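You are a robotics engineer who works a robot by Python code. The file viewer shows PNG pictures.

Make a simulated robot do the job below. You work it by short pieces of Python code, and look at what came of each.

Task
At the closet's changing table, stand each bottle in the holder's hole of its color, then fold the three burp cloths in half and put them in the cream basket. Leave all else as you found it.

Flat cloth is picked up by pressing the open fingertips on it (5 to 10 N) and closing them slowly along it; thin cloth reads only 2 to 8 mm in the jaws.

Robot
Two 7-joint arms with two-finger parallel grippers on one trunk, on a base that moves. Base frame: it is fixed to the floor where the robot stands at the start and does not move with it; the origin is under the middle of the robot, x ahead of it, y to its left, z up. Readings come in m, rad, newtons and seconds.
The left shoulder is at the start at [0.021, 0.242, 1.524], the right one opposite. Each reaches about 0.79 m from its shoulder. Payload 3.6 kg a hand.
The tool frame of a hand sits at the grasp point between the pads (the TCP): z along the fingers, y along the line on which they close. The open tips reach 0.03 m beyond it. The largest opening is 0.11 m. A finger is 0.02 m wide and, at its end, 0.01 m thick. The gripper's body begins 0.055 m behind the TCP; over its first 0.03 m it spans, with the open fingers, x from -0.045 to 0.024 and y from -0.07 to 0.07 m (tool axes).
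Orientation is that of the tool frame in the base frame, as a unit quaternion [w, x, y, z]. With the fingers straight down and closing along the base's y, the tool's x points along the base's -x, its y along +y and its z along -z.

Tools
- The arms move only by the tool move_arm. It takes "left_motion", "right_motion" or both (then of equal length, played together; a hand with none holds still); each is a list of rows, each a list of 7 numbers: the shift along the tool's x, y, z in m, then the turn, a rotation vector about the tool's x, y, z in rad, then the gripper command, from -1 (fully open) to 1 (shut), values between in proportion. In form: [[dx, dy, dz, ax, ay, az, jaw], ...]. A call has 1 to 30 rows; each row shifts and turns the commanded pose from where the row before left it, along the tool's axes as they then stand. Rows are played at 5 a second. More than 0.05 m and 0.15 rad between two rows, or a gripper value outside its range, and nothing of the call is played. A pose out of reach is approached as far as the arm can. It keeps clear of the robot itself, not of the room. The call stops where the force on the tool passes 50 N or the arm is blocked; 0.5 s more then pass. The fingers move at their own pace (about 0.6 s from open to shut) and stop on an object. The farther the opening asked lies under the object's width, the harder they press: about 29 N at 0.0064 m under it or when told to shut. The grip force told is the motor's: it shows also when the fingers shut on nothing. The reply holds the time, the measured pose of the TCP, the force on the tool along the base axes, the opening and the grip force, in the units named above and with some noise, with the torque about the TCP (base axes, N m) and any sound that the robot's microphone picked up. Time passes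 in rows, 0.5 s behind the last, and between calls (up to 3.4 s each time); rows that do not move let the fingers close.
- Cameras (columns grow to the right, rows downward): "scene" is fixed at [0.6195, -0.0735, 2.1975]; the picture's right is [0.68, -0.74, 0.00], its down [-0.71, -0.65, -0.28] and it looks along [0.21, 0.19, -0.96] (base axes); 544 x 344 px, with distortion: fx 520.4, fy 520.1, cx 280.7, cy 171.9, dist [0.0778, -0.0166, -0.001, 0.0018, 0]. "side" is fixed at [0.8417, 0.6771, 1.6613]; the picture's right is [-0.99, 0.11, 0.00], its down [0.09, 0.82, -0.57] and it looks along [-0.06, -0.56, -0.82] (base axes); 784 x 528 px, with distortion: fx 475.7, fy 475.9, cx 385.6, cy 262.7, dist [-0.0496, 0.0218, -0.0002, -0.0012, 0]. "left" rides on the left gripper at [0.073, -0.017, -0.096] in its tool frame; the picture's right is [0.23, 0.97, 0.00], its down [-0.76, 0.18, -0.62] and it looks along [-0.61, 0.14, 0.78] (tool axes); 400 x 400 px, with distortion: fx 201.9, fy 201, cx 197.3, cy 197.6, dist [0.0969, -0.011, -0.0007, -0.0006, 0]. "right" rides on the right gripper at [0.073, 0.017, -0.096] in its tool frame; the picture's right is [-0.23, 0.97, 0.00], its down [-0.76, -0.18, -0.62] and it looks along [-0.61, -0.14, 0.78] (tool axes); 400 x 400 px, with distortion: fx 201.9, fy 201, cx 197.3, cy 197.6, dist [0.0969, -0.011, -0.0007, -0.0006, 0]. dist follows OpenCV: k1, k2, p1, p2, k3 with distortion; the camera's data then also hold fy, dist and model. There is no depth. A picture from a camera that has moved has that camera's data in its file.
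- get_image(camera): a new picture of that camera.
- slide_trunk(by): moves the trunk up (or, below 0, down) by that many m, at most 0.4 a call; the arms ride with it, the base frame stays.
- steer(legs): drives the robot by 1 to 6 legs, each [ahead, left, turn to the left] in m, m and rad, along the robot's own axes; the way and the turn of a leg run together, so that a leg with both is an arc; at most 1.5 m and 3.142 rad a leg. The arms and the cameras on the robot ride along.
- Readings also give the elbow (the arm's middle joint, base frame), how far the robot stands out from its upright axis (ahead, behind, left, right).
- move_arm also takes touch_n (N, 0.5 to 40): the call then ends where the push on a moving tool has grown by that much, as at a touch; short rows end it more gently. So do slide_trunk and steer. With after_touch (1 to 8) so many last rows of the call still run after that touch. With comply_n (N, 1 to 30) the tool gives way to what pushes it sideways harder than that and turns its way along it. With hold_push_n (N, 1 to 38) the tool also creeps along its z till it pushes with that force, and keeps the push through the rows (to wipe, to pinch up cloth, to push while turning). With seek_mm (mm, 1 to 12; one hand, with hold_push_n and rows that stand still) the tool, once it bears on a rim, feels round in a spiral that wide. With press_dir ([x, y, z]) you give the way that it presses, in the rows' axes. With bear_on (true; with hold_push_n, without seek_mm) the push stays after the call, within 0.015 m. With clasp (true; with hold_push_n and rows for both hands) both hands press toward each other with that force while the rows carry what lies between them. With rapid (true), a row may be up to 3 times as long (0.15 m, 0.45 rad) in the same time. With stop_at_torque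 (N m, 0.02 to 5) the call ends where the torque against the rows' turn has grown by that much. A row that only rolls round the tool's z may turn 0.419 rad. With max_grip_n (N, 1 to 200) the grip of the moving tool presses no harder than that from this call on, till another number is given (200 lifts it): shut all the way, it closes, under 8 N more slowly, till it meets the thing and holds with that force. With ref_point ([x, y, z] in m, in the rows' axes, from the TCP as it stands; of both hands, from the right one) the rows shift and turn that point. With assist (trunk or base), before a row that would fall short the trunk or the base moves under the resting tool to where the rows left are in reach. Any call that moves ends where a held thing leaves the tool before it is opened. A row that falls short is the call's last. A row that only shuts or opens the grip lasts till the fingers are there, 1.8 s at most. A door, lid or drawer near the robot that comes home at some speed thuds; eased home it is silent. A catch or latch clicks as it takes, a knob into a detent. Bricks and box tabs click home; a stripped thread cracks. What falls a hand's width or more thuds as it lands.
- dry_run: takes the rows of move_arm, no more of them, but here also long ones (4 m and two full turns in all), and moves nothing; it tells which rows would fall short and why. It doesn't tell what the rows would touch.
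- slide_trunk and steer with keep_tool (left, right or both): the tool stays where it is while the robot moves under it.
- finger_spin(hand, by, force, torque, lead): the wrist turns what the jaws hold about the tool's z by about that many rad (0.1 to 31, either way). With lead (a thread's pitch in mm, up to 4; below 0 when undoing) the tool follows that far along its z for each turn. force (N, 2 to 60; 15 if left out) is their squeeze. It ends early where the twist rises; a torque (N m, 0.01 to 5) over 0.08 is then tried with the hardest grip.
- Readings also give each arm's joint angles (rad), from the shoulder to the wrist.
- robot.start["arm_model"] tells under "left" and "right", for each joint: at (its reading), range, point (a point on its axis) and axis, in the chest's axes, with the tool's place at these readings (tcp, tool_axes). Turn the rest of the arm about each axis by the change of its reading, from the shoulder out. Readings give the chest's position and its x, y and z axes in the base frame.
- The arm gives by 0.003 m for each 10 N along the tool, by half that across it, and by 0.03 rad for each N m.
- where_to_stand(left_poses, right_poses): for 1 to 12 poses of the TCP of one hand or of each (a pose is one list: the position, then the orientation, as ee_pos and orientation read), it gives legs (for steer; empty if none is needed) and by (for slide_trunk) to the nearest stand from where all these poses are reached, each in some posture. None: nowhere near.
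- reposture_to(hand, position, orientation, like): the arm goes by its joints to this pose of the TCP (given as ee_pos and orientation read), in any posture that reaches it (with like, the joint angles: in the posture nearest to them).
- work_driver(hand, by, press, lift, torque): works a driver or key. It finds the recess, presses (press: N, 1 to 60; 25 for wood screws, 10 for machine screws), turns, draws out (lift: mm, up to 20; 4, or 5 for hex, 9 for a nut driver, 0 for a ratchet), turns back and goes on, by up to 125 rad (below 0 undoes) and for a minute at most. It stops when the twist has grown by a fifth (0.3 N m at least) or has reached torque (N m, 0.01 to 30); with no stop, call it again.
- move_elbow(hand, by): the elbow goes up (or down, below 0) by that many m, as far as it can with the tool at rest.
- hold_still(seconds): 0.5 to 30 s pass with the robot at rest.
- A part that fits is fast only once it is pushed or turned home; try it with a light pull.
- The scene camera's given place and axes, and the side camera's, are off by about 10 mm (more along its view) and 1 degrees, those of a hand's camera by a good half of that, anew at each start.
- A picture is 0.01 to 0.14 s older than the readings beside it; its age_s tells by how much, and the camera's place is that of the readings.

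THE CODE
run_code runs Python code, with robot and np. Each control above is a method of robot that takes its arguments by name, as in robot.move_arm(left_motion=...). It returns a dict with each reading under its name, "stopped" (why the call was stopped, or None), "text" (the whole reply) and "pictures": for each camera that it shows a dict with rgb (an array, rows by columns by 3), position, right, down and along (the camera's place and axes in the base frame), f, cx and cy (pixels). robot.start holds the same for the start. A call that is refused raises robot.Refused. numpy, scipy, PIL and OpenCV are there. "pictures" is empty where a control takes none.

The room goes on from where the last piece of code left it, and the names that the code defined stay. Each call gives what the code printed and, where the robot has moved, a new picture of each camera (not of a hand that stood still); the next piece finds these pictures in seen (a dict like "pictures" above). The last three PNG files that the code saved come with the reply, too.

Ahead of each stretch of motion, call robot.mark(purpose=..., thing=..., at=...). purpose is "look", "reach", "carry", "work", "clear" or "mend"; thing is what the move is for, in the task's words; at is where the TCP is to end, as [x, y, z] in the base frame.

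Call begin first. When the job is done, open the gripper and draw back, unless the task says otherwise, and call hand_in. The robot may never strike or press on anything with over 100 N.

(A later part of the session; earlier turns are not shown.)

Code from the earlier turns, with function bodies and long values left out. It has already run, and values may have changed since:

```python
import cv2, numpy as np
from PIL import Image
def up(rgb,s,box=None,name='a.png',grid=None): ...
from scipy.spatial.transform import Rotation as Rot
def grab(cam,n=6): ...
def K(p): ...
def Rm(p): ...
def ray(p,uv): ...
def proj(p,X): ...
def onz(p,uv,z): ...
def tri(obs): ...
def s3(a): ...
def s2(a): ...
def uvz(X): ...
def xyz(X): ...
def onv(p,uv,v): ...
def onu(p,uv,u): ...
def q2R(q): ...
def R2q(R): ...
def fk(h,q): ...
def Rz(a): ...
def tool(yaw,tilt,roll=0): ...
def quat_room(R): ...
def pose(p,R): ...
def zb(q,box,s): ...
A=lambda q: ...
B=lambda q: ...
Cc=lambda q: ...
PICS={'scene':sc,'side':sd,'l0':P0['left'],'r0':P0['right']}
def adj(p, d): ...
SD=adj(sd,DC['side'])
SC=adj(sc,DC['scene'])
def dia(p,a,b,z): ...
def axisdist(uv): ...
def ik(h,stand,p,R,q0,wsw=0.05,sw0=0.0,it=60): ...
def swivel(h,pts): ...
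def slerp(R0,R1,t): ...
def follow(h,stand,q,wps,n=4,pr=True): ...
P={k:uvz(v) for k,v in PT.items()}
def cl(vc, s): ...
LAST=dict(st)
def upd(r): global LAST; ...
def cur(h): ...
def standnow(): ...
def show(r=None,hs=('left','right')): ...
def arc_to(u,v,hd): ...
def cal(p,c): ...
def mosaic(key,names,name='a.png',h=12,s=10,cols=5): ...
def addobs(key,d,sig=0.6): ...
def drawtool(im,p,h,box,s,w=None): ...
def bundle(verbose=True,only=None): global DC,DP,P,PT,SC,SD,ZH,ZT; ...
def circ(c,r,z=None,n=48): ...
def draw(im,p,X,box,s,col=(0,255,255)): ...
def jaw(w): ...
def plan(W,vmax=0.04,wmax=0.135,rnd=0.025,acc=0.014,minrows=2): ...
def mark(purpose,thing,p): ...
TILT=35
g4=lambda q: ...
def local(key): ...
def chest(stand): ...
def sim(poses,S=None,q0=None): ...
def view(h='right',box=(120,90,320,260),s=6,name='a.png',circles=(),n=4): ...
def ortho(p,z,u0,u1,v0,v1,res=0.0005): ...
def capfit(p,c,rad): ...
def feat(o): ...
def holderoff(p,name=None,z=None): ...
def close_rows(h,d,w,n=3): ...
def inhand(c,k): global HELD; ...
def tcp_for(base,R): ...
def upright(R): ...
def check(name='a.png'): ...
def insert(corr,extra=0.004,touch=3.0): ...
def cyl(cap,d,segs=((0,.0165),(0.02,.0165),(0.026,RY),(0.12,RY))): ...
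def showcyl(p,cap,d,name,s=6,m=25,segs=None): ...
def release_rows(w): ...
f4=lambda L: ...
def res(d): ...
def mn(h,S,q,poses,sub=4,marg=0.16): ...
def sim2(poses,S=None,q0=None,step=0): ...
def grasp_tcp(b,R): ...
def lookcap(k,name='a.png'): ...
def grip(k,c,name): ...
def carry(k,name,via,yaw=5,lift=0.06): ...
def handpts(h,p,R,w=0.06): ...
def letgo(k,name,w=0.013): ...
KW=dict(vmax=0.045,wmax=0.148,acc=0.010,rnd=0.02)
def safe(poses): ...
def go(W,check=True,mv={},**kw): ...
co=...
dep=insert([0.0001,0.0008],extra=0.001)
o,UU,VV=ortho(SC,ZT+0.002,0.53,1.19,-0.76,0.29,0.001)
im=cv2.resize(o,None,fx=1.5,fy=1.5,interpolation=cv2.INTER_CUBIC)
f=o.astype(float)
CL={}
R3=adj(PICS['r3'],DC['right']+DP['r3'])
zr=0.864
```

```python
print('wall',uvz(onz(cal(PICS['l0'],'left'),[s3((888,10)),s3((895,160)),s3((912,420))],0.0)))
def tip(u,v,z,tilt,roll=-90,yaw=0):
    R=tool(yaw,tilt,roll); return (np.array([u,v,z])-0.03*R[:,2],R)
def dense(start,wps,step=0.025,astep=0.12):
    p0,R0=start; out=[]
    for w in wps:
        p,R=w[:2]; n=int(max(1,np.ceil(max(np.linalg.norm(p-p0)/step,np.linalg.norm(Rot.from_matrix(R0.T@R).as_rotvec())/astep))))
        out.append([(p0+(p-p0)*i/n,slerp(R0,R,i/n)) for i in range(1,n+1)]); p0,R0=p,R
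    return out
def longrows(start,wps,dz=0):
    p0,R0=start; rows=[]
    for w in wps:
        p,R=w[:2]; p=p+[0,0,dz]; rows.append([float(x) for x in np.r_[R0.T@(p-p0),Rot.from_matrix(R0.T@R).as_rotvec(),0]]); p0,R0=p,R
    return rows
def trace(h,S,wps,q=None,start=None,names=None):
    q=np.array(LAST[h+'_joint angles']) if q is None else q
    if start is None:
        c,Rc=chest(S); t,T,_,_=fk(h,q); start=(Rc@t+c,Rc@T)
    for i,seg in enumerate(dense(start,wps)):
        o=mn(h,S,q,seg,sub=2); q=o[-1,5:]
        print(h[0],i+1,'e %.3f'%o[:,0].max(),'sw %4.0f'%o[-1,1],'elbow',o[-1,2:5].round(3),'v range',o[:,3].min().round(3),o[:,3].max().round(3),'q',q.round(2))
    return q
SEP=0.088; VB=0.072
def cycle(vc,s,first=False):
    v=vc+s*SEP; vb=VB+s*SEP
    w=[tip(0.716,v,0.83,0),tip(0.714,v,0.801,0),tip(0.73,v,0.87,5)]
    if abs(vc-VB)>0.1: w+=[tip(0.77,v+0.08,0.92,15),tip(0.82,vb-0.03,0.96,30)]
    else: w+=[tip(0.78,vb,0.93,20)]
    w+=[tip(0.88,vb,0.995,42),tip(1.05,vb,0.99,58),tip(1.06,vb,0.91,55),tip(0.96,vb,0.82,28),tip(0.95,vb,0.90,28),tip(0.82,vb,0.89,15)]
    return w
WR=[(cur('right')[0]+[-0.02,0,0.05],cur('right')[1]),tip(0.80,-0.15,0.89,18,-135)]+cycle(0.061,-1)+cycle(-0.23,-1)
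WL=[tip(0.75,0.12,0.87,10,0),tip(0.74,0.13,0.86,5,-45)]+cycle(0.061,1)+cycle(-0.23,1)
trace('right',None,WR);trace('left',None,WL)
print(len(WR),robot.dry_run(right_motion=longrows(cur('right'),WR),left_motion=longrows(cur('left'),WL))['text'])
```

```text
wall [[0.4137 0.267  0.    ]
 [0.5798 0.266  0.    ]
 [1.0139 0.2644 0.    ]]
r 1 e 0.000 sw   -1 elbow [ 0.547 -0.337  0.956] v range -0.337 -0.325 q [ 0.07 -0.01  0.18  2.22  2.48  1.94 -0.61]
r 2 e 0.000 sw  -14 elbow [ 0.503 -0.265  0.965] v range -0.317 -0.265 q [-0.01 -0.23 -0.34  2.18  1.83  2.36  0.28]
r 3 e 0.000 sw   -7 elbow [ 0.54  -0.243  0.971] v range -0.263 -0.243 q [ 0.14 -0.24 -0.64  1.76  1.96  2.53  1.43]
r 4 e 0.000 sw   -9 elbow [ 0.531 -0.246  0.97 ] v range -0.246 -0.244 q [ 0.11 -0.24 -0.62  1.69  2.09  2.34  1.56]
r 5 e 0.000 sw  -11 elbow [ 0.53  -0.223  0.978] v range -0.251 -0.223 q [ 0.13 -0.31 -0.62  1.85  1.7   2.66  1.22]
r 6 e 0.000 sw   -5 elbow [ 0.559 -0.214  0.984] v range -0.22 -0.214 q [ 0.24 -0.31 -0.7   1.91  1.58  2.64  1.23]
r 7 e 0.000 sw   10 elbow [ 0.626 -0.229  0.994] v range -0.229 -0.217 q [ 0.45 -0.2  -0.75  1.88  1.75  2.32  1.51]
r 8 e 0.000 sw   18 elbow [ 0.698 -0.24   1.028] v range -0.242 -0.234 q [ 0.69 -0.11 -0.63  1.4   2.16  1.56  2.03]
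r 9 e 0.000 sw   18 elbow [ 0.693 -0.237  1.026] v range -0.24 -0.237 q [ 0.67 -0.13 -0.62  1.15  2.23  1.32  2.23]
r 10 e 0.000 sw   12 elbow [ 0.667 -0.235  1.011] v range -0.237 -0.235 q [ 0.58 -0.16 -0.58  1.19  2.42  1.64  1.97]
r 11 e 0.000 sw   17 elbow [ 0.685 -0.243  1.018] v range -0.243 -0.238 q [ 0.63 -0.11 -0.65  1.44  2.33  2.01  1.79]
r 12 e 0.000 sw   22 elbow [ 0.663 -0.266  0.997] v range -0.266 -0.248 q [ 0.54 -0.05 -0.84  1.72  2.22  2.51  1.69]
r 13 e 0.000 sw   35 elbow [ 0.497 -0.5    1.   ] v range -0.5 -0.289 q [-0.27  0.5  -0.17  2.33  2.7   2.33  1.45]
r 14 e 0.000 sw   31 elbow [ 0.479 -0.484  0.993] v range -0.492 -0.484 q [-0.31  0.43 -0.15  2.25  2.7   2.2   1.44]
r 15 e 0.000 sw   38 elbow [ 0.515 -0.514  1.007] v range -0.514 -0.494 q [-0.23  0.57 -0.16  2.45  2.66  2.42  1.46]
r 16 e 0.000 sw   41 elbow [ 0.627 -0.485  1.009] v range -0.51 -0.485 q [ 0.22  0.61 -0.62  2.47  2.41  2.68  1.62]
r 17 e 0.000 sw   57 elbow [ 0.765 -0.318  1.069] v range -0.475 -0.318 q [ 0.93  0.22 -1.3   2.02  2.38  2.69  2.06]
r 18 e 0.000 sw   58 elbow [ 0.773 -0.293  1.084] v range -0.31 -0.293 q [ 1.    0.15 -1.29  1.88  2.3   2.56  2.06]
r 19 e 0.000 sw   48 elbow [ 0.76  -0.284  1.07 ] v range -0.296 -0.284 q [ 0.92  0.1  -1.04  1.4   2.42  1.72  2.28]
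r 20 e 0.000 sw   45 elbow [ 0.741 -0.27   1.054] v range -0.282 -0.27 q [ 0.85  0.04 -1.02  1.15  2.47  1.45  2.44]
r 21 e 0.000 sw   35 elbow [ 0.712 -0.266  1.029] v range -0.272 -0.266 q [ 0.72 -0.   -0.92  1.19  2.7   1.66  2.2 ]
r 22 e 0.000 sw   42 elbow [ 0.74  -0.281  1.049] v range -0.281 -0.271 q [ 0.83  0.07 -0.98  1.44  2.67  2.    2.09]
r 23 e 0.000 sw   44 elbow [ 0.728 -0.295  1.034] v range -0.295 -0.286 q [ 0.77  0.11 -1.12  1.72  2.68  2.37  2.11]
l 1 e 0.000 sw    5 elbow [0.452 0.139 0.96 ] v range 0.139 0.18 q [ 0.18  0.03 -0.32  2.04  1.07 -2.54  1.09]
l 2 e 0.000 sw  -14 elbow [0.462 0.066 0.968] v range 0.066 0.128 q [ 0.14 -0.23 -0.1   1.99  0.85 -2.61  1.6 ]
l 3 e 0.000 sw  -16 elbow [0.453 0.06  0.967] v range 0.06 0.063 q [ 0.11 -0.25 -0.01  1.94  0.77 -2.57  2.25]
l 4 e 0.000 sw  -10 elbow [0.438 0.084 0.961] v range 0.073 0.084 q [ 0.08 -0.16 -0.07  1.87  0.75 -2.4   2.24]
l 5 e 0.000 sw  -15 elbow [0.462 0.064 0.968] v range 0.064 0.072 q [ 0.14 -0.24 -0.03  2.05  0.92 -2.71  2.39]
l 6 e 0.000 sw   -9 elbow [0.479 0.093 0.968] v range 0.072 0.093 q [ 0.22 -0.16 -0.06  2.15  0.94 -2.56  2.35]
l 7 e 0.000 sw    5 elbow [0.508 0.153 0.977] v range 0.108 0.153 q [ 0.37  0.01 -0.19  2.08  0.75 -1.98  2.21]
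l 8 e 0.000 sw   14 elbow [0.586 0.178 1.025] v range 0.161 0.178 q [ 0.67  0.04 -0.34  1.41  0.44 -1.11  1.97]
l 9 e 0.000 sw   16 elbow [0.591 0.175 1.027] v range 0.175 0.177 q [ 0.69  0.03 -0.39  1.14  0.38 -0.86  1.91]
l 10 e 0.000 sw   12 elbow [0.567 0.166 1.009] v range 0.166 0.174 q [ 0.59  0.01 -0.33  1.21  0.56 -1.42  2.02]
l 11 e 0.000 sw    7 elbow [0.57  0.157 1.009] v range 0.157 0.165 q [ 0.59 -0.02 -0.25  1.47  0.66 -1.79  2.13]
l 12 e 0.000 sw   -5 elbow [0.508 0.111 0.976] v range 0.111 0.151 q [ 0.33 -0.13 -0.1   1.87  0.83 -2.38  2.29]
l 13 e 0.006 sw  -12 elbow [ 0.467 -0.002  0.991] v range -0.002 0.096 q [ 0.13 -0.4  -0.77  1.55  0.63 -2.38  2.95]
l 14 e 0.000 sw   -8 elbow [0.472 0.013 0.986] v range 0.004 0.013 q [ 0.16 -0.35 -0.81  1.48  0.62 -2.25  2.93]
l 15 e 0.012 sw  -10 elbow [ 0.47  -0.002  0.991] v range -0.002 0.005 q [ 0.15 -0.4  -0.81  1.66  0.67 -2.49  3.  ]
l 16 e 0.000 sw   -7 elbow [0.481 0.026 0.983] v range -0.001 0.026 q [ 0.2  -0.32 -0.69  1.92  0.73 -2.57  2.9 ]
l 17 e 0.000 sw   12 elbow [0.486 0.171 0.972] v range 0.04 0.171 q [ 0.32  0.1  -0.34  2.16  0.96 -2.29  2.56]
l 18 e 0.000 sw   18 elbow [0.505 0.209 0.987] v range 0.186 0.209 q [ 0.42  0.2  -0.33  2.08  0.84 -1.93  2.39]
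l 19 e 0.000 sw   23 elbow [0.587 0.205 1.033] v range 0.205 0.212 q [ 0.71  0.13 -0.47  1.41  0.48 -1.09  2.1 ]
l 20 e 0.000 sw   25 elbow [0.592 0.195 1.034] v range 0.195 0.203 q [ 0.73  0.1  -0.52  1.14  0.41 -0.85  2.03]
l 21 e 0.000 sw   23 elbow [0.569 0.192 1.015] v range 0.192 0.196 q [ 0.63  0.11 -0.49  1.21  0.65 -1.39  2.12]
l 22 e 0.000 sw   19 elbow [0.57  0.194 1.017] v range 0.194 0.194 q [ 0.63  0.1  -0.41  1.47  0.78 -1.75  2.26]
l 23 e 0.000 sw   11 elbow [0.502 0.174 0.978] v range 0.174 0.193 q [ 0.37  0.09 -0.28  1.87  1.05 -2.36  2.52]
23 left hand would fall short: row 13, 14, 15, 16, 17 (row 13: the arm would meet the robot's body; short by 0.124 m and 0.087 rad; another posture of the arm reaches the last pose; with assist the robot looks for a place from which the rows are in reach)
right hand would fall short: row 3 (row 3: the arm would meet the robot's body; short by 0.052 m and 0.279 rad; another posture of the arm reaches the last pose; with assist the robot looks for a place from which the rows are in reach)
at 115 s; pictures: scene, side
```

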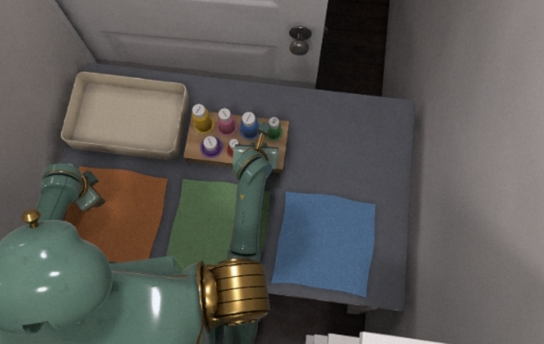

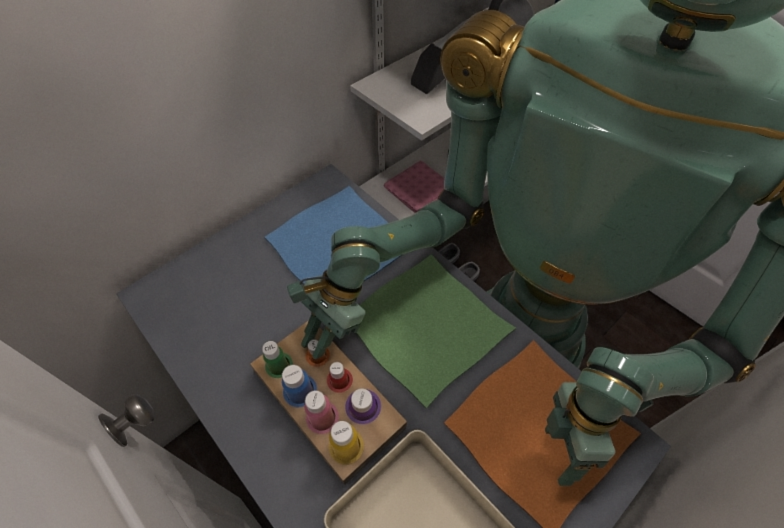

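```python
BASE=uvz([LAST['robot x, y, heading'][0],LAST['robot x, y, heading'][1],0]); print(BASE)
def stand(hd,z,b=None):
    b=BASE if b is None else b; f=0.0145+(1.344-z)*0.19
    return (b[0]+f*np.cos(np.radians(hd)),b[1]+f*np.sin(np.radians(hd)),hd,z)
print(stand(15.565,1.27),standnow(),chest(stand(15.565,1.27))[1][2],chest(None)[1][2])
def rel(S,w):
    c,Rc=chest(S); return Rc.T@(w[0]-c),Rc.T@w[1]
def ab(S,w):
    c,Rc=chest(S); return Rc@w[0]+c,Rc@w[1]
def seqtest(seq,pr=True,q0=None):
    """seq: list of (stand, left wp, right wp); base turns between entries are free for the arms"""
    out={}
    for h,i in(('left',1),('right',2)):
        q=np.array(LAST[h+'_joint angles']) if q0 is None else q0[h]; wl=[]
        for n,e in enumerate(seq):
            S=e[0]; c,Rc=chest(S); t,T,pts,_=fk(h,q); st_=(Rc@t+c,Rc@T)
            o=mn(h,S,q,dense(st_,[e[i]])[0],sub=2); q=o[-1,5:]; t,T,pts,_=fk(h,q)
            if pr: print(h[0],n+1,'hd %3.0f'%S[2],'e %.3f'%o[:,0].max(),'sw %4.0f'%o[-1,1],'d %.3f'%np.linalg.norm(pts[5]-pts[1]),'elbow',o[-1,2:5].round(3),'v',o[:,3].min().round(3),o[:,3].max().round(3),'q',q.round(2))
            wl.append(ab(None,rel(S,e[i])))
        out[h+'_motion']=longrows(cur(h),wl)
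    print(robot.dry_run(**out)['text'])
def pair(u,v,z,tilt,yaw=0,sep=None):
    sep=SEP if sep is None else sep; d=Rz(np.radians(yaw))@np.array([0,sep,0])
    return tip(u+d[0],v+d[1],z,tilt,-90,yaw),tip(u-d[0],v-d[1],z,tilt,-90,yaw)
ZC=1.31; S1=stand(15.565,ZC); S2=stand(-12,ZC)
def place(S): return [(S,*pair(0.88,VB,0.995,42)),(S,*pair(1.05,VB,0.99,58)),(S,*pair(1.06,VB,0.91,55)),(S,*pair(0.96,VB,0.82,28)),(S,*pair(0.95,VB,0.90,28))]
seq=[(S1,tip(0.76,0.11,0.915,10,20),(cur('right')[0]+[-0.04,0,0.09],cur('right')[1])),
 (S1,tip(0.75,0.12,0.89,8,-30),tip(0.83,-0.22,0.93,20,-135)),
 (S1,tip(0.74,0.135,0.86,4,-70),tip(0.78,-0.06,0.87,5,-100)),
 (S1,*pair(0.714,0.061,0.83,0)),(S1,*pair(0.714,0.061,0.801,0)),(S1,*pair(0.73,0.061,0.87,5)),(S1,*pair(0.78,VB,0.93,20))]+place(S1)+[
 (S1,*pair(0.80,0.0,0.90,15,15)),
 (S2,*pair(0.714,-0.23,0.83,0)),(S2,*pair(0.714,-0.23,0.801,0)),(S2,*pair(0.73,-0.23,0.87,5)),(S2,*pair(0.79,-0.22,0.93,20,-10))]+place(S1)
seqtest(seq)
```

```text
[ 0.4151 -0.1223  0.    ]
(np.float64(0.44260477683023747), np.float64(-0.1146271846714448), 15.565, 1.27) (np.float64(0.4418269292313269), np.float64(-0.11363610608436077), np.float64(15.565131105182516), np.float64(1.2698)) [-0.0599  0.      0.9982] [-0.0834  0.      0.9965]
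l 1 hd  16 e 0.000 sw   12 d 0.377 elbow [0.465 0.163 1.008] v 0.163 0.18 q [ 0.24  0.1  -0.42  1.99  1.16 -2.52  0.86]
l 2 hd  16 e 0.000 sw   -3 d 0.387 elbow [0.45  0.106 1.002] v 0.106 0.156 q [ 0.14 -0.08 -0.24  1.94  0.89 -2.45  1.42]
l 3 hd  16 e 0.000 sw  -14 d 0.407 elbow [0.452 0.068 1.007] v 0.068 0.099 q [ 0.11 -0.21 -0.07  1.86  0.68 -2.36  1.84]
l 4 hd  16 e 0.000 sw  -17 d 0.416 elbow [0.442 0.06  1.007] v 0.06 0.064 q [ 0.07 -0.24  0.01  1.81  0.59 -2.29  2.07]
l 5 hd  16 e 0.000 sw  -13 d 0.435 elbow [0.434 0.077 1.002] v 0.068 0.077 q [ 0.06 -0.18 -0.03  1.72  0.57 -2.15  2.05]
l 6 hd  16 e 0.000 sw  -15 d 0.391 elbow [0.447 0.063 1.007] v 0.063 0.068 q [ 0.09 -0.23 -0.02  1.93  0.69 -2.39  2.14]
l 7 hd  16 e 0.000 sw  -11 d 0.362 elbow [0.459 0.08  1.007] v 0.068 0.08 q [ 0.14 -0.19 -0.03  2.05  0.72 -2.27  2.1 ]
l 8 hd  16 e 0.000 sw   -2 d 0.377 elbow [0.486 0.123 1.011] v 0.09 0.123 q [ 0.26 -0.07 -0.13  1.99  0.61 -1.78  2.  ]
l 9 hd  16 e 0.000 sw    7 d 0.517 elbow [0.578 0.154 1.061] v 0.13 0.154 q [ 0.61 -0.04 -0.25  1.27  0.37 -0.95  1.81]
l 10 hd  16 e 0.000 sw   10 d 0.563 elbow [0.593 0.155 1.073] v 0.155 0.155 q [ 0.68 -0.04 -0.3   0.93  0.32 -0.68  1.74]
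l 11 hd  16 e 0.000 sw    5 d 0.554 elbow [0.57  0.146 1.055] v 0.146 0.153 q [ 0.58 -0.06 -0.23  1.    0.43 -1.23  1.86]
l 12 hd  16 e 0.000 sw   -0 d 0.507 elbow [0.562 0.134 1.048] v 0.134 0.143 q [ 0.54 -0.1  -0.15  1.34  0.51 -1.61  1.96]
l 13 hd  16 e 0.000 sw  -13 d 0.390 elbow [0.452 0.054 1.01 ] v 0.054 0.121 q [ 0.1  -0.24 -0.28  1.93  0.5  -2.22  2.52]
l 14 hd -12 e 0.000 sw  -23 d 0.415 elbow [0.467 0.006 1.015] v 0.006 0.02 q [-0.09 -0.31 -0.4   1.82  0.45 -2.24  2.88]
l 15 hd -12 e 0.000 sw  -19 d 0.434 elbow [0.476 0.022 1.009] v 0.014 0.022 q [-0.07 -0.25 -0.42  1.73  0.45 -2.12  2.87]
l 16 hd -12 e 0.000 sw  -22 d 0.390 elbow [0.47  0.001 1.016] v 0.001 0.016 q [-0.08 -0.32 -0.44  1.93  0.45 -2.34  2.92]
l 17 hd -12 e 0.000 sw   -9 d 0.363 elbow [0.52  0.029 1.006] v 0.007 0.029 q [ 0.07 -0.19 -0.48  2.04  0.5  -2.29  2.77]
l 18 hd  16 e 0.000 sw   19 d 0.377 elbow [0.482 0.208 1.023] v 0.081 0.208 q [ 0.34  0.22 -0.36  1.99  0.74 -1.73  2.29]
l 19 hd  16 e 0.000 sw   23 d 0.517 elbow [0.578 0.196 1.071] v 0.196 0.208 q [ 0.67  0.11 -0.48  1.27  0.42 -0.92  2.04]
l 20 hd  16 e 0.000 sw   25 d 0.563 elbow [0.595 0.182 1.081] v 0.182 0.193 q [ 0.72  0.06 -0.54  0.93  0.36 -0.65  1.96]
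l 21 hd  16 e 0.000 sw   23 d 0.554 elbow [0.572 0.182 1.062] v 0.182 0.185 q [ 0.63  0.07 -0.51  1.    0.6  -1.19  2.03]
l 22 hd  16 e 0.000 sw   20 d 0.507 elbow [0.561 0.189 1.056] v 0.185 0.189 q [ 0.59  0.1  -0.43  1.34  0.7  -1.57  2.17]
r 1 hd  16 e 0.000 sw   -2 d 0.307 elbow [ 0.527 -0.338  0.996] v -0.338 -0.325 q [-0.01 -0.03  0.17  2.27  2.47  1.94 -0.61]
r 2 hd  16 e 0.000 sw  -15 d 0.318 elbow [ 0.503 -0.274  1.004] v -0.321 -0.274 q [-0.03 -0.23 -0.08  2.23  1.99  2.26  0.13]
r 3 hd  16 e 0.000 sw   -9 d 0.433 elbow [ 0.551 -0.245  1.014] v -0.271 -0.245 q [ 0.16 -0.24 -0.47  1.73  2.01  2.38  1.19]
r 4 hd  16 e 0.000 sw  -10 d 0.454 elbow [ 0.529 -0.246  1.012] v -0.246 -0.245 q [ 0.09 -0.25 -0.6   1.63  2.14  2.26  1.6 ]
r 5 hd  16 e 0.000 sw  -11 d 0.471 elbow [ 0.526 -0.247  1.011] v -0.247 -0.247 q [ 0.08 -0.25 -0.58  1.54  2.23  2.11  1.7 ]
r 6 hd  16 e 0.000 sw   -3 d 0.431 elbow [ 0.55  -0.255  1.011] v -0.255 -0.25 q [ 0.16 -0.19 -0.69  1.74  2.05  2.43  1.56]
r 7 hd  16 e 0.000 sw    3 d 0.415 elbow [ 0.577 -0.247  1.017] v -0.253 -0.247 q [ 0.26 -0.19 -0.77  1.82  1.88  2.45  1.55]
r 8 hd  16 e 0.000 sw   11 d 0.420 elbow [ 0.62  -0.249  1.028] v -0.249 -0.246 q [ 0.4  -0.14 -0.78  1.8   1.9   2.15  1.71]
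r 9 hd  16 e 0.000 sw   19 d 0.517 elbow [ 0.69  -0.244  1.067] v -0.252 -0.244 q [ 0.65 -0.1  -0.66  1.27  2.19  1.43  2.17]
r 10 hd  16 e 0.000 sw   18 d 0.559 elbow [ 0.691 -0.232  1.072] v -0.243 -0.232 q [ 0.67 -0.14 -0.65  0.96  2.23  1.18  2.4 ]
r 11 hd  16 e 0.000 sw   12 d 0.556 elbow [ 0.667 -0.23   1.058] v -0.233 -0.23 q [ 0.57 -0.18 -0.59  0.99  2.49  1.44  2.1 ]
r 12 hd  16 e 0.000 sw   16 d 0.511 elbow [ 0.675 -0.246  1.056] v -0.246 -0.235 q [ 0.59 -0.11 -0.65  1.31  2.42  1.82  1.92]
r 13 hd  16 e 0.000 sw   26 d 0.401 elbow [ 0.648 -0.348  1.024] v -0.348 -0.263 q [ 0.39  0.19 -0.78  1.88  2.51  2.27  1.59]
r 14 hd -12 e 0.000 sw   27 d 0.407 elbow [ 0.462 -0.456  1.014] v -0.457 -0.439 q [ 0.22  0.3  -0.68  1.86  2.69  2.24  1.3 ]
r 15 hd -12 e 0.000 sw   24 d 0.426 elbow [ 0.452 -0.441  1.009] v -0.448 -0.441 q [ 0.18  0.26 -0.65  1.77  2.7   2.12  1.31]
r 16 hd -12 e 0.000 sw   29 d 0.380 elbow [ 0.473 -0.467  1.02 ] v -0.467 -0.45 q [ 0.27  0.33 -0.7   1.97  2.66  2.31  1.31]
r 17 hd -12 e 0.000 sw   27 d 0.351 elbow [ 0.489 -0.454  1.02 ] v -0.463 -0.454 q [ 0.32  0.28 -0.72  2.1   2.45  2.32  1.48]
r 18 hd  16 e 0.000 sw   23 d 0.420 elbow [ 0.66  -0.269  1.039] v -0.364 -0.269 q [ 0.52 -0.04 -0.91  1.8   1.98  2.27  1.8 ]
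r 19 hd  16 e 0.000 sw   26 d 0.517 elbow [ 0.706 -0.256  1.073] v -0.27 -0.256 q [ 0.7  -0.05 -0.76  1.27  2.25  1.48  2.23]
r 20 hd  16 e 0.000 sw   25 d 0.559 elbow [ 0.701 -0.24   1.077] v -0.254 -0.24 q [ 0.7  -0.1  -0.75  0.96  2.29  1.21  2.45]
r 21 hd  16 e 0.000 sw   19 d 0.556 elbow [ 0.678 -0.239  1.061] v -0.242 -0.239 q [ 0.61 -0.13 -0.7   0.99  2.57  1.45  2.16]
r 22 hd  16 e 0.000 sw   24 d 0.511 elbow [ 0.692 -0.259  1.063] v -0.259 -0.245 q [ 0.64 -0.05 -0.76  1.31  2.51  1.84  2.  ]
left hand would fall short: row 14, 15, 16, 17 (row 14: the arm would meet the robot's body; short by 0.068 m and 0.175 rad; another posture of the arm reaches the last pose; with assist the robot looks for a place from which the rows are in reach)
right hand would fall short: row 3 (row 3: the arm would meet the robot's body; short by 0.012 m and 0.052 rad; another posture of the arm reaches the last pose; with assist the robot looks for a place from which the rows are in reach)
at 115 s; pictures: scene, side
```

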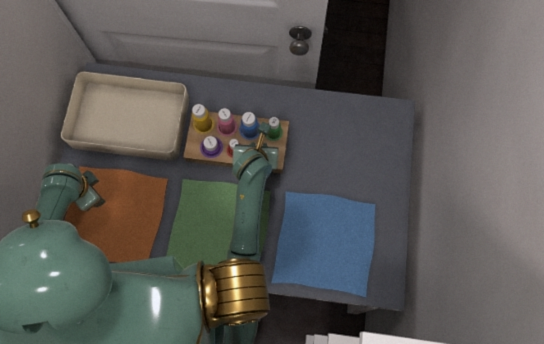

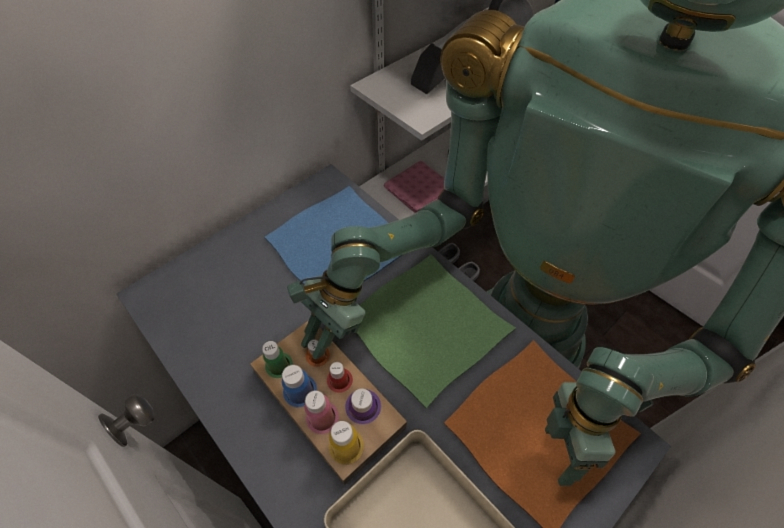

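```python
upp=letgo('o','orange bottle',0.013)
p0,R0=cur('right')
W={'right':[(upp+[0,0,-0.012],None),([0.84,-0.27,0.935],tool(0,25,-160),jaw(0.05))]}
r=go(W,**KW)
mark('reach','orange burp cloth',[0.714,0.146,0.83])
if not r['stopped']:
    r=upd(robot.slide_trunk(by=0.04,touch_n=5)); show(r)
SEP=0.085; VB=0.063
def pair(u,v,z,tilt,yaw=0,sep=None):
    sep=SEP if sep is None else sep; d=Rz(np.radians(yaw))@np.array([0,sep,0])
    return tip(u+d[0],v+d[1],z,tilt,90,yaw),tip(u-d[0],v-d[1],z,tilt,-90,yaw)
def jpath(h,qt,n=8):
    c,Rc=chest(None); q0=np.array(LAST[h+'_joint angles'])
    for t in np.linspace(0,1,n):
        p,T,pts,_=fk(h,q0+(qt-q0)*t); X=handpts(h,Rc@p+c,Rc@T,LAST[h+'_width'])
        print((Rc@p+c).round(3),'hand zmin %.3f vmax %.3f'%(X[:,2].min(),X[:,1].max()),'elbow',(Rc@pts[3]+c).round(3))
Lp,Rp_=pair(0.714,0.061,0.865,0)
ql,e,er,pts,sw=ik('left',None,Lp[0],Lp[1],np.array(LAST['left_joint angles'])+[0,0,0,0,0,0,-1.2],sw0=np.radians(-6)); print(ql,e,er,np.degrees(sw)); jpath('left',ql)
qr,e,er,pts,sw=ik('right',None,Rp_[0],Rp_[1],np.array(LAST['right_joint angles'])+[0,0,-.7,0,0,0,1.8],sw0=np.radians(10)); print(qr,e,er,np.degrees(sw)); jpath('right',qr)
W={'right':[(*tip(0.79,-0.12,0.885,8,-105),None),(*Rp_,None)]}
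rows,poses=plan(W,vmax=0.04,wmax=0.12,acc=0.01); sim2(poses); print(robot.dry_run(right_motion=rows['right'])['text'])
```

```text
right elbow to shelf 0.180 e 0.0000
stopped: None t 118.1 []
stand [ 0.442 -0.114 15.565  1.27 ]
right [ 0.8406 -0.2704  0.9346] z [ 0.423  0.003 -0.906] y [-0.307 -0.941 -0.146] w 0.0488 g 0.0 F [0.3 0.  0.2] elbow [ 0.52  -0.325  0.956] q [-0.01 -0.06  0.    2.32  2.17  2.25 -0.29]
 err [ 0.0006 -0.0004 -0.0004] [ 0.002 -0.     0.003]
stopped: None t 121.3 []
stand [ 0.433 -0.116 15.565  1.31 ]
left [0.7542 0.1059 0.9455] z [ 0.189  0.083 -0.978] y [0.646 0.74  0.188] w 0.074 g 0.0 F [-0.2 -0.5  0.5] elbow [0.461 0.131 1.004] q [ 0.21  0.   -0.4   1.99  0.96 -2.54  0.4 ]
right [ 0.8408 -0.2699  0.9748] z [ 0.42   0.002 -0.907] y [-0.307 -0.941 -0.145] w 0.0488 g 0.1 F [ 0.   0.  -0.1] elbow [ 0.52  -0.325  0.996] q [-0.01 -0.06  0.    2.29  2.18  2.25 -0.29]
[ 0.1098 -0.1036 -0.1222  1.9041  0.942  -2.5784 -0.7036] 5.680879134758663e-08 6.022503730612439e-07 -5.963171348343128
[0.754 0.106 0.946] hand zmin 0.907 vmax 0.174 elbow [0.461 0.131 1.005]
[0.751 0.112 0.94 ] hand zmin 0.902 vmax 0.178 elbow [0.459 0.126 1.004]
[0.746 0.119 0.933] hand zmin 0.896 vmax 0.192 elbow [0.456 0.122 1.003]
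[0.741 0.125 0.926] hand zmin 0.891 vmax 0.205 elbow [0.453 0.117 1.003]
[0.735 0.131 0.919] hand zmin 0.884 vmax 0.216 elbow [0.45  0.113 1.002]
[0.729 0.136 0.911] hand zmin 0.878 vmax 0.226 elbow [0.447 0.108 1.002]
[0.722 0.141 0.903] hand zmin 0.872 vmax 0.234 elbow [0.444 0.104 1.001]
[0.714 0.146 0.895] hand zmin 0.865 vmax 0.241 elbow [0.441 0.099 1.001]
[ 0.2866 -0.0838 -0.8168  1.7098  2.2803  2.4901  1.7156] 2.981683541604354e-07 1.4555315302644199e-06 9.900645592265178
[ 0.84  -0.27   0.975] hand zmin 0.939 vmax -0.189 elbow [ 0.519 -0.325  0.996]
[ 0.836 -0.218  0.963] hand zmin 0.924 vmax -0.139 elbow [ 0.53  -0.317  0.997]
[ 0.825 -0.17   0.953] hand zmin 0.913 vmax -0.095 elbow [ 0.541 -0.31   0.999]
[ 0.808 -0.127  0.943] hand zmin 0.904 vmax -0.056 elbow [ 0.552 -0.302  1.001]
[ 0.787 -0.09   0.932] hand zmin 0.896 vmax -0.024 elbow [ 0.562 -0.295  1.003]
[ 0.764 -0.06   0.921] hand zmin 0.887 vmax -0.000 elbow [ 0.571 -0.288  1.006]
[ 0.739 -0.038  0.909] hand zmin 0.877 vmax 0.015 elbow [ 0.58  -0.281  1.009]
[ 0.714 -0.024  0.895] hand zmin 0.865 vmax 0.021 elbow [ 0.589 -0.275  1.013]
right 15 rows e 0.0000 sw -16.0 -5.0 elbow min [ 0.506 -0.32   0.997] max [ 0.534 -0.24   1.014] q end [ 0.13 -0.26 -0.62  1.71  2.    2.47  1.46]
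every row is in reach
at 121 s; pictures: scene, right, left, side
```

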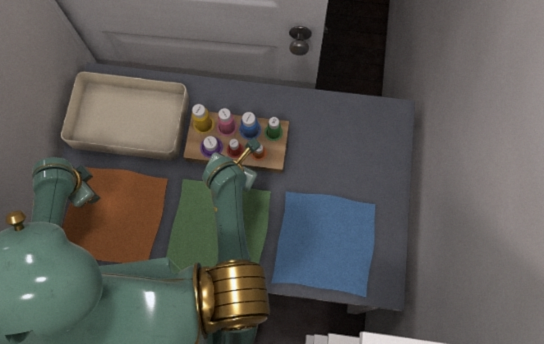

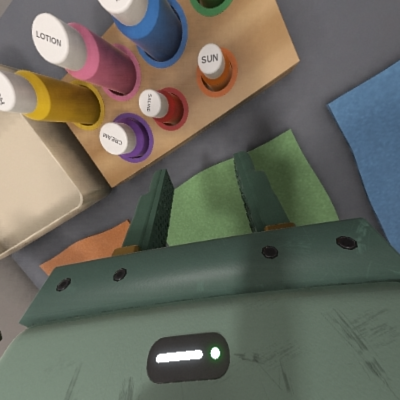

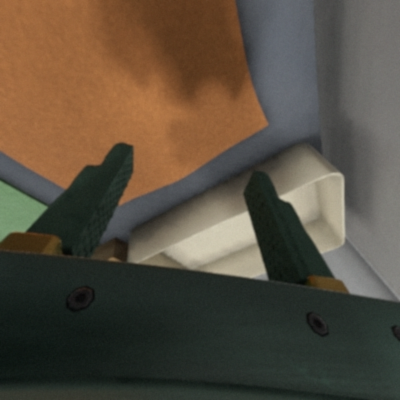

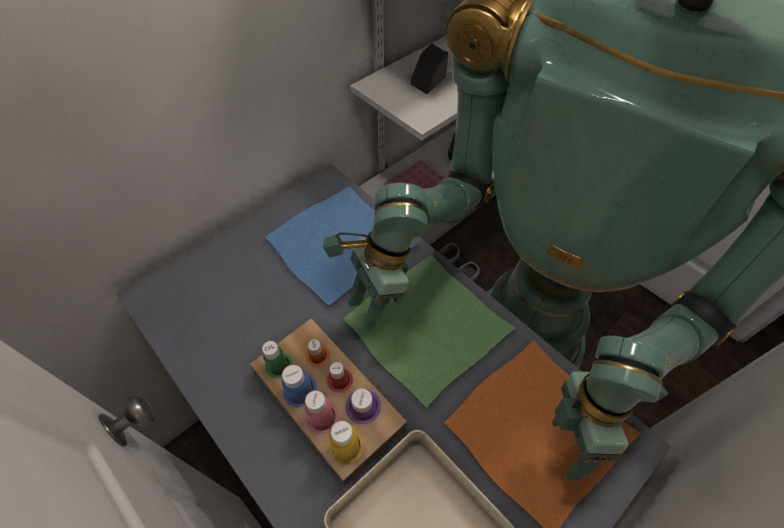

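```python
print('scene left floor',uvz(onz(SC,[s3((347,852)),s3((322,980))],0)),'right',uvz(onz(SC,[s3((1098,945)),s3((1094,990)),s3((1148,285)),s3((1167,10))],0)))
print('side left floor',uvz(onz(SD,[s2((1305,857)),s2((1568,692))],0)))
print('l0',uvz(onz(adj(PICS['l0'],DC['left']+DP['l0']),[s3((888,10)),s3((912,420))],0.0)))
up(PICS['l1']['rgb'],3,name='a.png')
```

```text
scene left floor [[0.5753 0.2632 0.    ]
 [0.408  0.2576 0.    ]] right [[ 0.5835 -0.7708  0.    ]
 [ 0.5251 -0.7697  0.    ]
 [ 1.574  -0.7695  0.    ]
 [ 2.0642 -0.7619  0.    ]]
side left floor [[ 0.0838  0.3317  0.    ]
 [-0.5877  0.5185  0.    ]]
l0 [[0.4154 0.2677 0.    ]
 [1.0163 0.2643 0.    ]]
at 121 s; pictures: a.png
```

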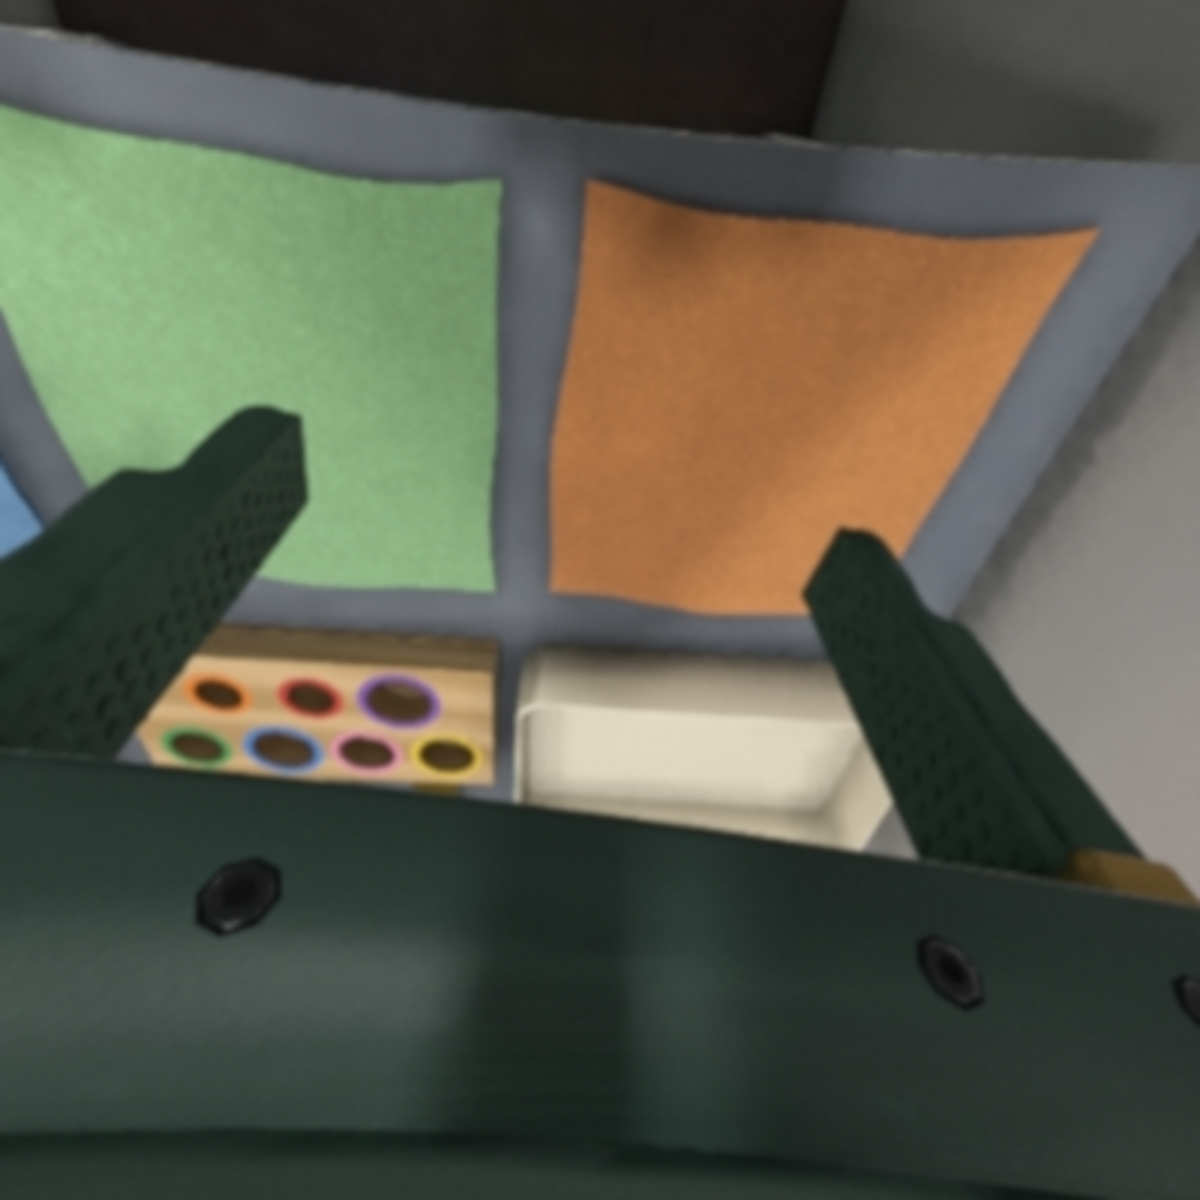

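```python
SEP=0.077; VB=0.063
Lp,Rp_=pair(0.714,0.061,0.862,0)
def repost(h,w,sw,guess=None):
    q0=np.array(LAST[h+'_joint angles'])
    q,e,er,pts,s_=ik(h,None,w[0],w[1],q0 if guess is None else guess,sw0=np.radians(sw)); assert e<1e-3
    r=upd(robot.reposture_to(hand=h,position=[float(x) for x in xyz(w[0])],orientation=[float(x) for x in quat_room(w[1])],like=[float(x) for x in q])); show(r,[h]); print(' wanted q',q.round(2)); return r
mark('reach','orange burp cloth',pair(0.714,0.061,0.801,0)[0][0])
r=repost('left',Lp,-6,ql)
if not r['stopped']:
    Lq,Rq=pair(0.714,0.061,0.83,0)
    W={'right':[(*tip(0.79,-0.12,0.885,8,-105),None),(*tip(0.725,-0.025,0.855,0),None),(*Rq,jaw(0.05))],'left':[(Lp[0]+[0,0,-0.01],Lp[1],jaw(0.06)),(Lp[0]+[0,0,-0.02],Lp[1],jaw(0.05)),(*Lq,jaw(0.05))]}
    r=go(W,vmax=0.04,wmax=0.12,acc=0.008)
```

```text
Traceback (most recent call last):
  File "code54", line 9, in <module>
    r=repost('left',Lp,-6,ql)
  File "code54", line 7, in repost
    r=upd(robot.reposture_to(hand=h,position=[float(x) for x in xyz(w[0])],orientation=[float(x) for x in quat_room(w[1])],like=[float(x) for x in q])); show(r,[h]); print(' wanted q',q.round(2)); return r
          ~~~~~~~~~~~~~~~~~~^^^^^^^^^^^^^^^^^^^^^^^^^^^^^^^^^^^^^^^^^^^^^^^^^^^^^^^^^^^^^^^^^^^^^^^^^^^^^^^^^^^^^^^^^^^^^^^^^^^^^^^^^^^^^^^^^^^^^^^^^^
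Refused: it found no way there; nothing moved
at 121 s; pictures: scene, side
```

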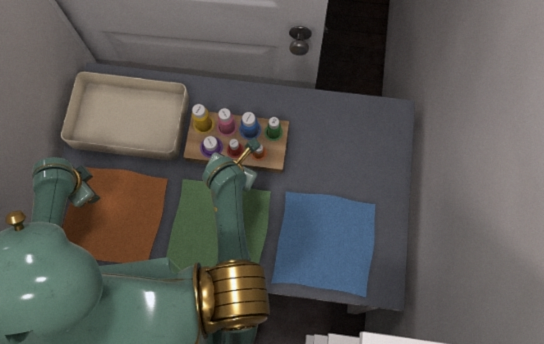

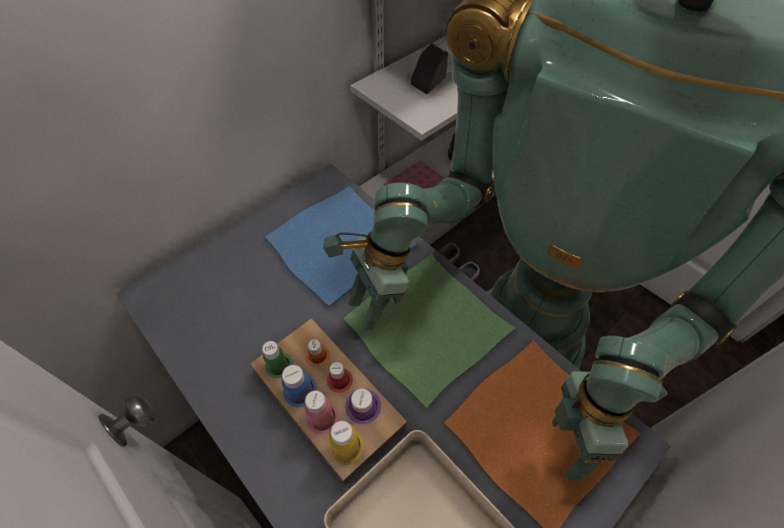

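```python
ok=False
for z,sw in[(0.85,0),(0.85,3),(0.84,0),(0.84,4),(0.85,7)]:
    Lp=pair(0.714,0.061,z,0)[0]
    try:
        r=repost('left',Lp,sw,ql); ok=True; print('done',z,sw); break
    except robot.Refused as e: print(z,sw,e)
if not ok:
    rows,poses=plan({'left':[(*Lp,None)]}); sim2(poses); print(robot.dry_run(left_motion=rows['left'])['text'])
```

```text
stopped: None t 122.9 []
stand [ 0.433 -0.116 15.565  1.31 ]
left [0.7137 0.1379 0.8791] z [-0.002 -0.001 -1.   ] y [ 1.    -0.004 -0.002] w 0.074 g 0.1 F [-0.5 -0.3  0.2] elbow [0.433 0.12  0.999] q [ 0.11 -0.02 -0.21  1.87  0.95 -2.48 -0.67]
 wanted q [ 0.11 -0.02 -0.21  1.87  0.95 -2.48 -0.66]
done 0.85 0
at 123 s; pictures: scene, left, side
```

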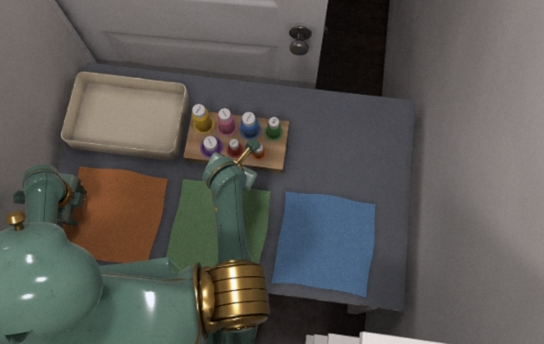

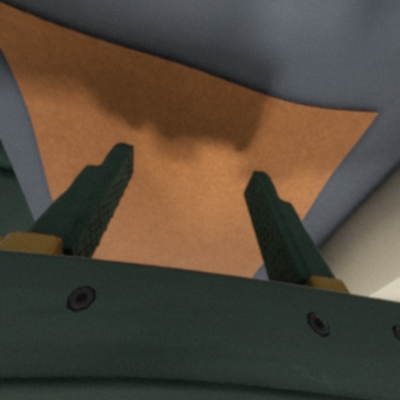

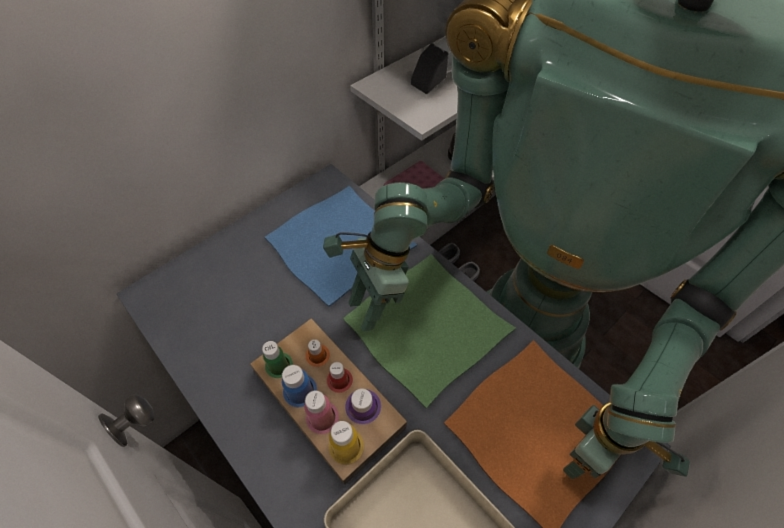

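```python
Lq,Rq=pair(0.714,0.061,0.822,0); Lp=cur('left')
W={'right':[(*tip(0.79,-0.12,0.885,8,-105),None),(*tip(0.725,-0.022,0.85,0),None),(*Rq,jaw(0.05))],'left':[(Lp[0]+[0,0,-0.006],Lq[1],jaw(0.06)),(Lp[0]+[0,0,-0.014],Lq[1],jaw(0.05)),(*Lq,jaw(0.05))]}
mark('reach','orange burp cloth',pair(0.714,0.061,0.801,0)[1][0])
r=go(W,vmax=0.04,wmax=0.12,acc=0.008)
def topview(name='a.png',box=(0.55,0.90,-0.12,0.26),z=None,cams=('left','right','side'),res=0.0008):
    ims=[]
    for c in cams:
        p=adj(grab(c,4),DC[c]); o,UU,VV=ortho(p,ZT+0.002 if z is None else z,*box,res); o=o.copy()
        px=lambda u,v:(int(round((box[3]-v)/res)),int(round((box[1]-u)/res)))
        for u in np.arange(np.ceil(box[0]*20)/20,box[1],0.05): cv2.line(o,px(u,box[3]),px(u,box[3]-0.012),(255,255,0),1); cv2.putText(o,'%.2f'%u,px(u+0.002,box[3]-0.003),0,0.35,(255,255,0),1)
        for v in np.arange(np.ceil(box[2]*20)/20,box[3],0.05): cv2.line(o,px(box[1],v),px(box[1]-0.012,v),(255,255,0),1); cv2.putText(o,'%.2f'%v,px(box[1]-0.02,v),0,0.35,(255,255,0),1)
        for h in('left','right'):
            t,R=cur(h);t=t+0.03*R[:,2]; cv2.drawMarker(o,px(t[0],t[1]),(255,0,0),cv2.MARKER_CROSS,12,1)
        for n in P:
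            if n[:2] in('or','gr','bl'): cv2.drawMarker(o,px(*P[n][:2]),(0,255,255),cv2.MARKER_TILTED_CROSS,8,1)
        ims.append(o)
    Image.fromarray(np.hstack(ims)).save(name)
topview()
```

```text
right elbow to shelf 0.179 e 0.0000
left elbow v max 0.139 e 0.0000
stopped: None t 128.6 []
stand [ 0.433 -0.116 15.565  1.31 ]
right [ 0.7145 -0.0152  0.8523] z [-0.001  0.002 -1.   ] y [-1.     0.005  0.001] w 0.0488 g 0.1 F [ 0.  -0.1 -0.2] elbow [ 0.584 -0.272  1.011] q [ 0.27 -0.1  -0.82  1.57  2.44  2.22  1.9 ]
left [0.7147 0.138  0.8527] z [ 0.  0. -1.] y [1.    0.005 0.   ] w 0.0501 g 0.1 F [-0.3 -0.4  0.6] elbow [0.429 0.137 0.998] q [ 0.11  0.04 -0.26  1.79  0.9  -2.31 -0.72]
 err [0.0005 0.0008 0.0003] [ 0.002  0.001 -0.005]
 err [ 0.0007 -0.      0.0007] [0.    0.    0.005]
at 129 s; pictures: scene, right, left, side, a.png
```

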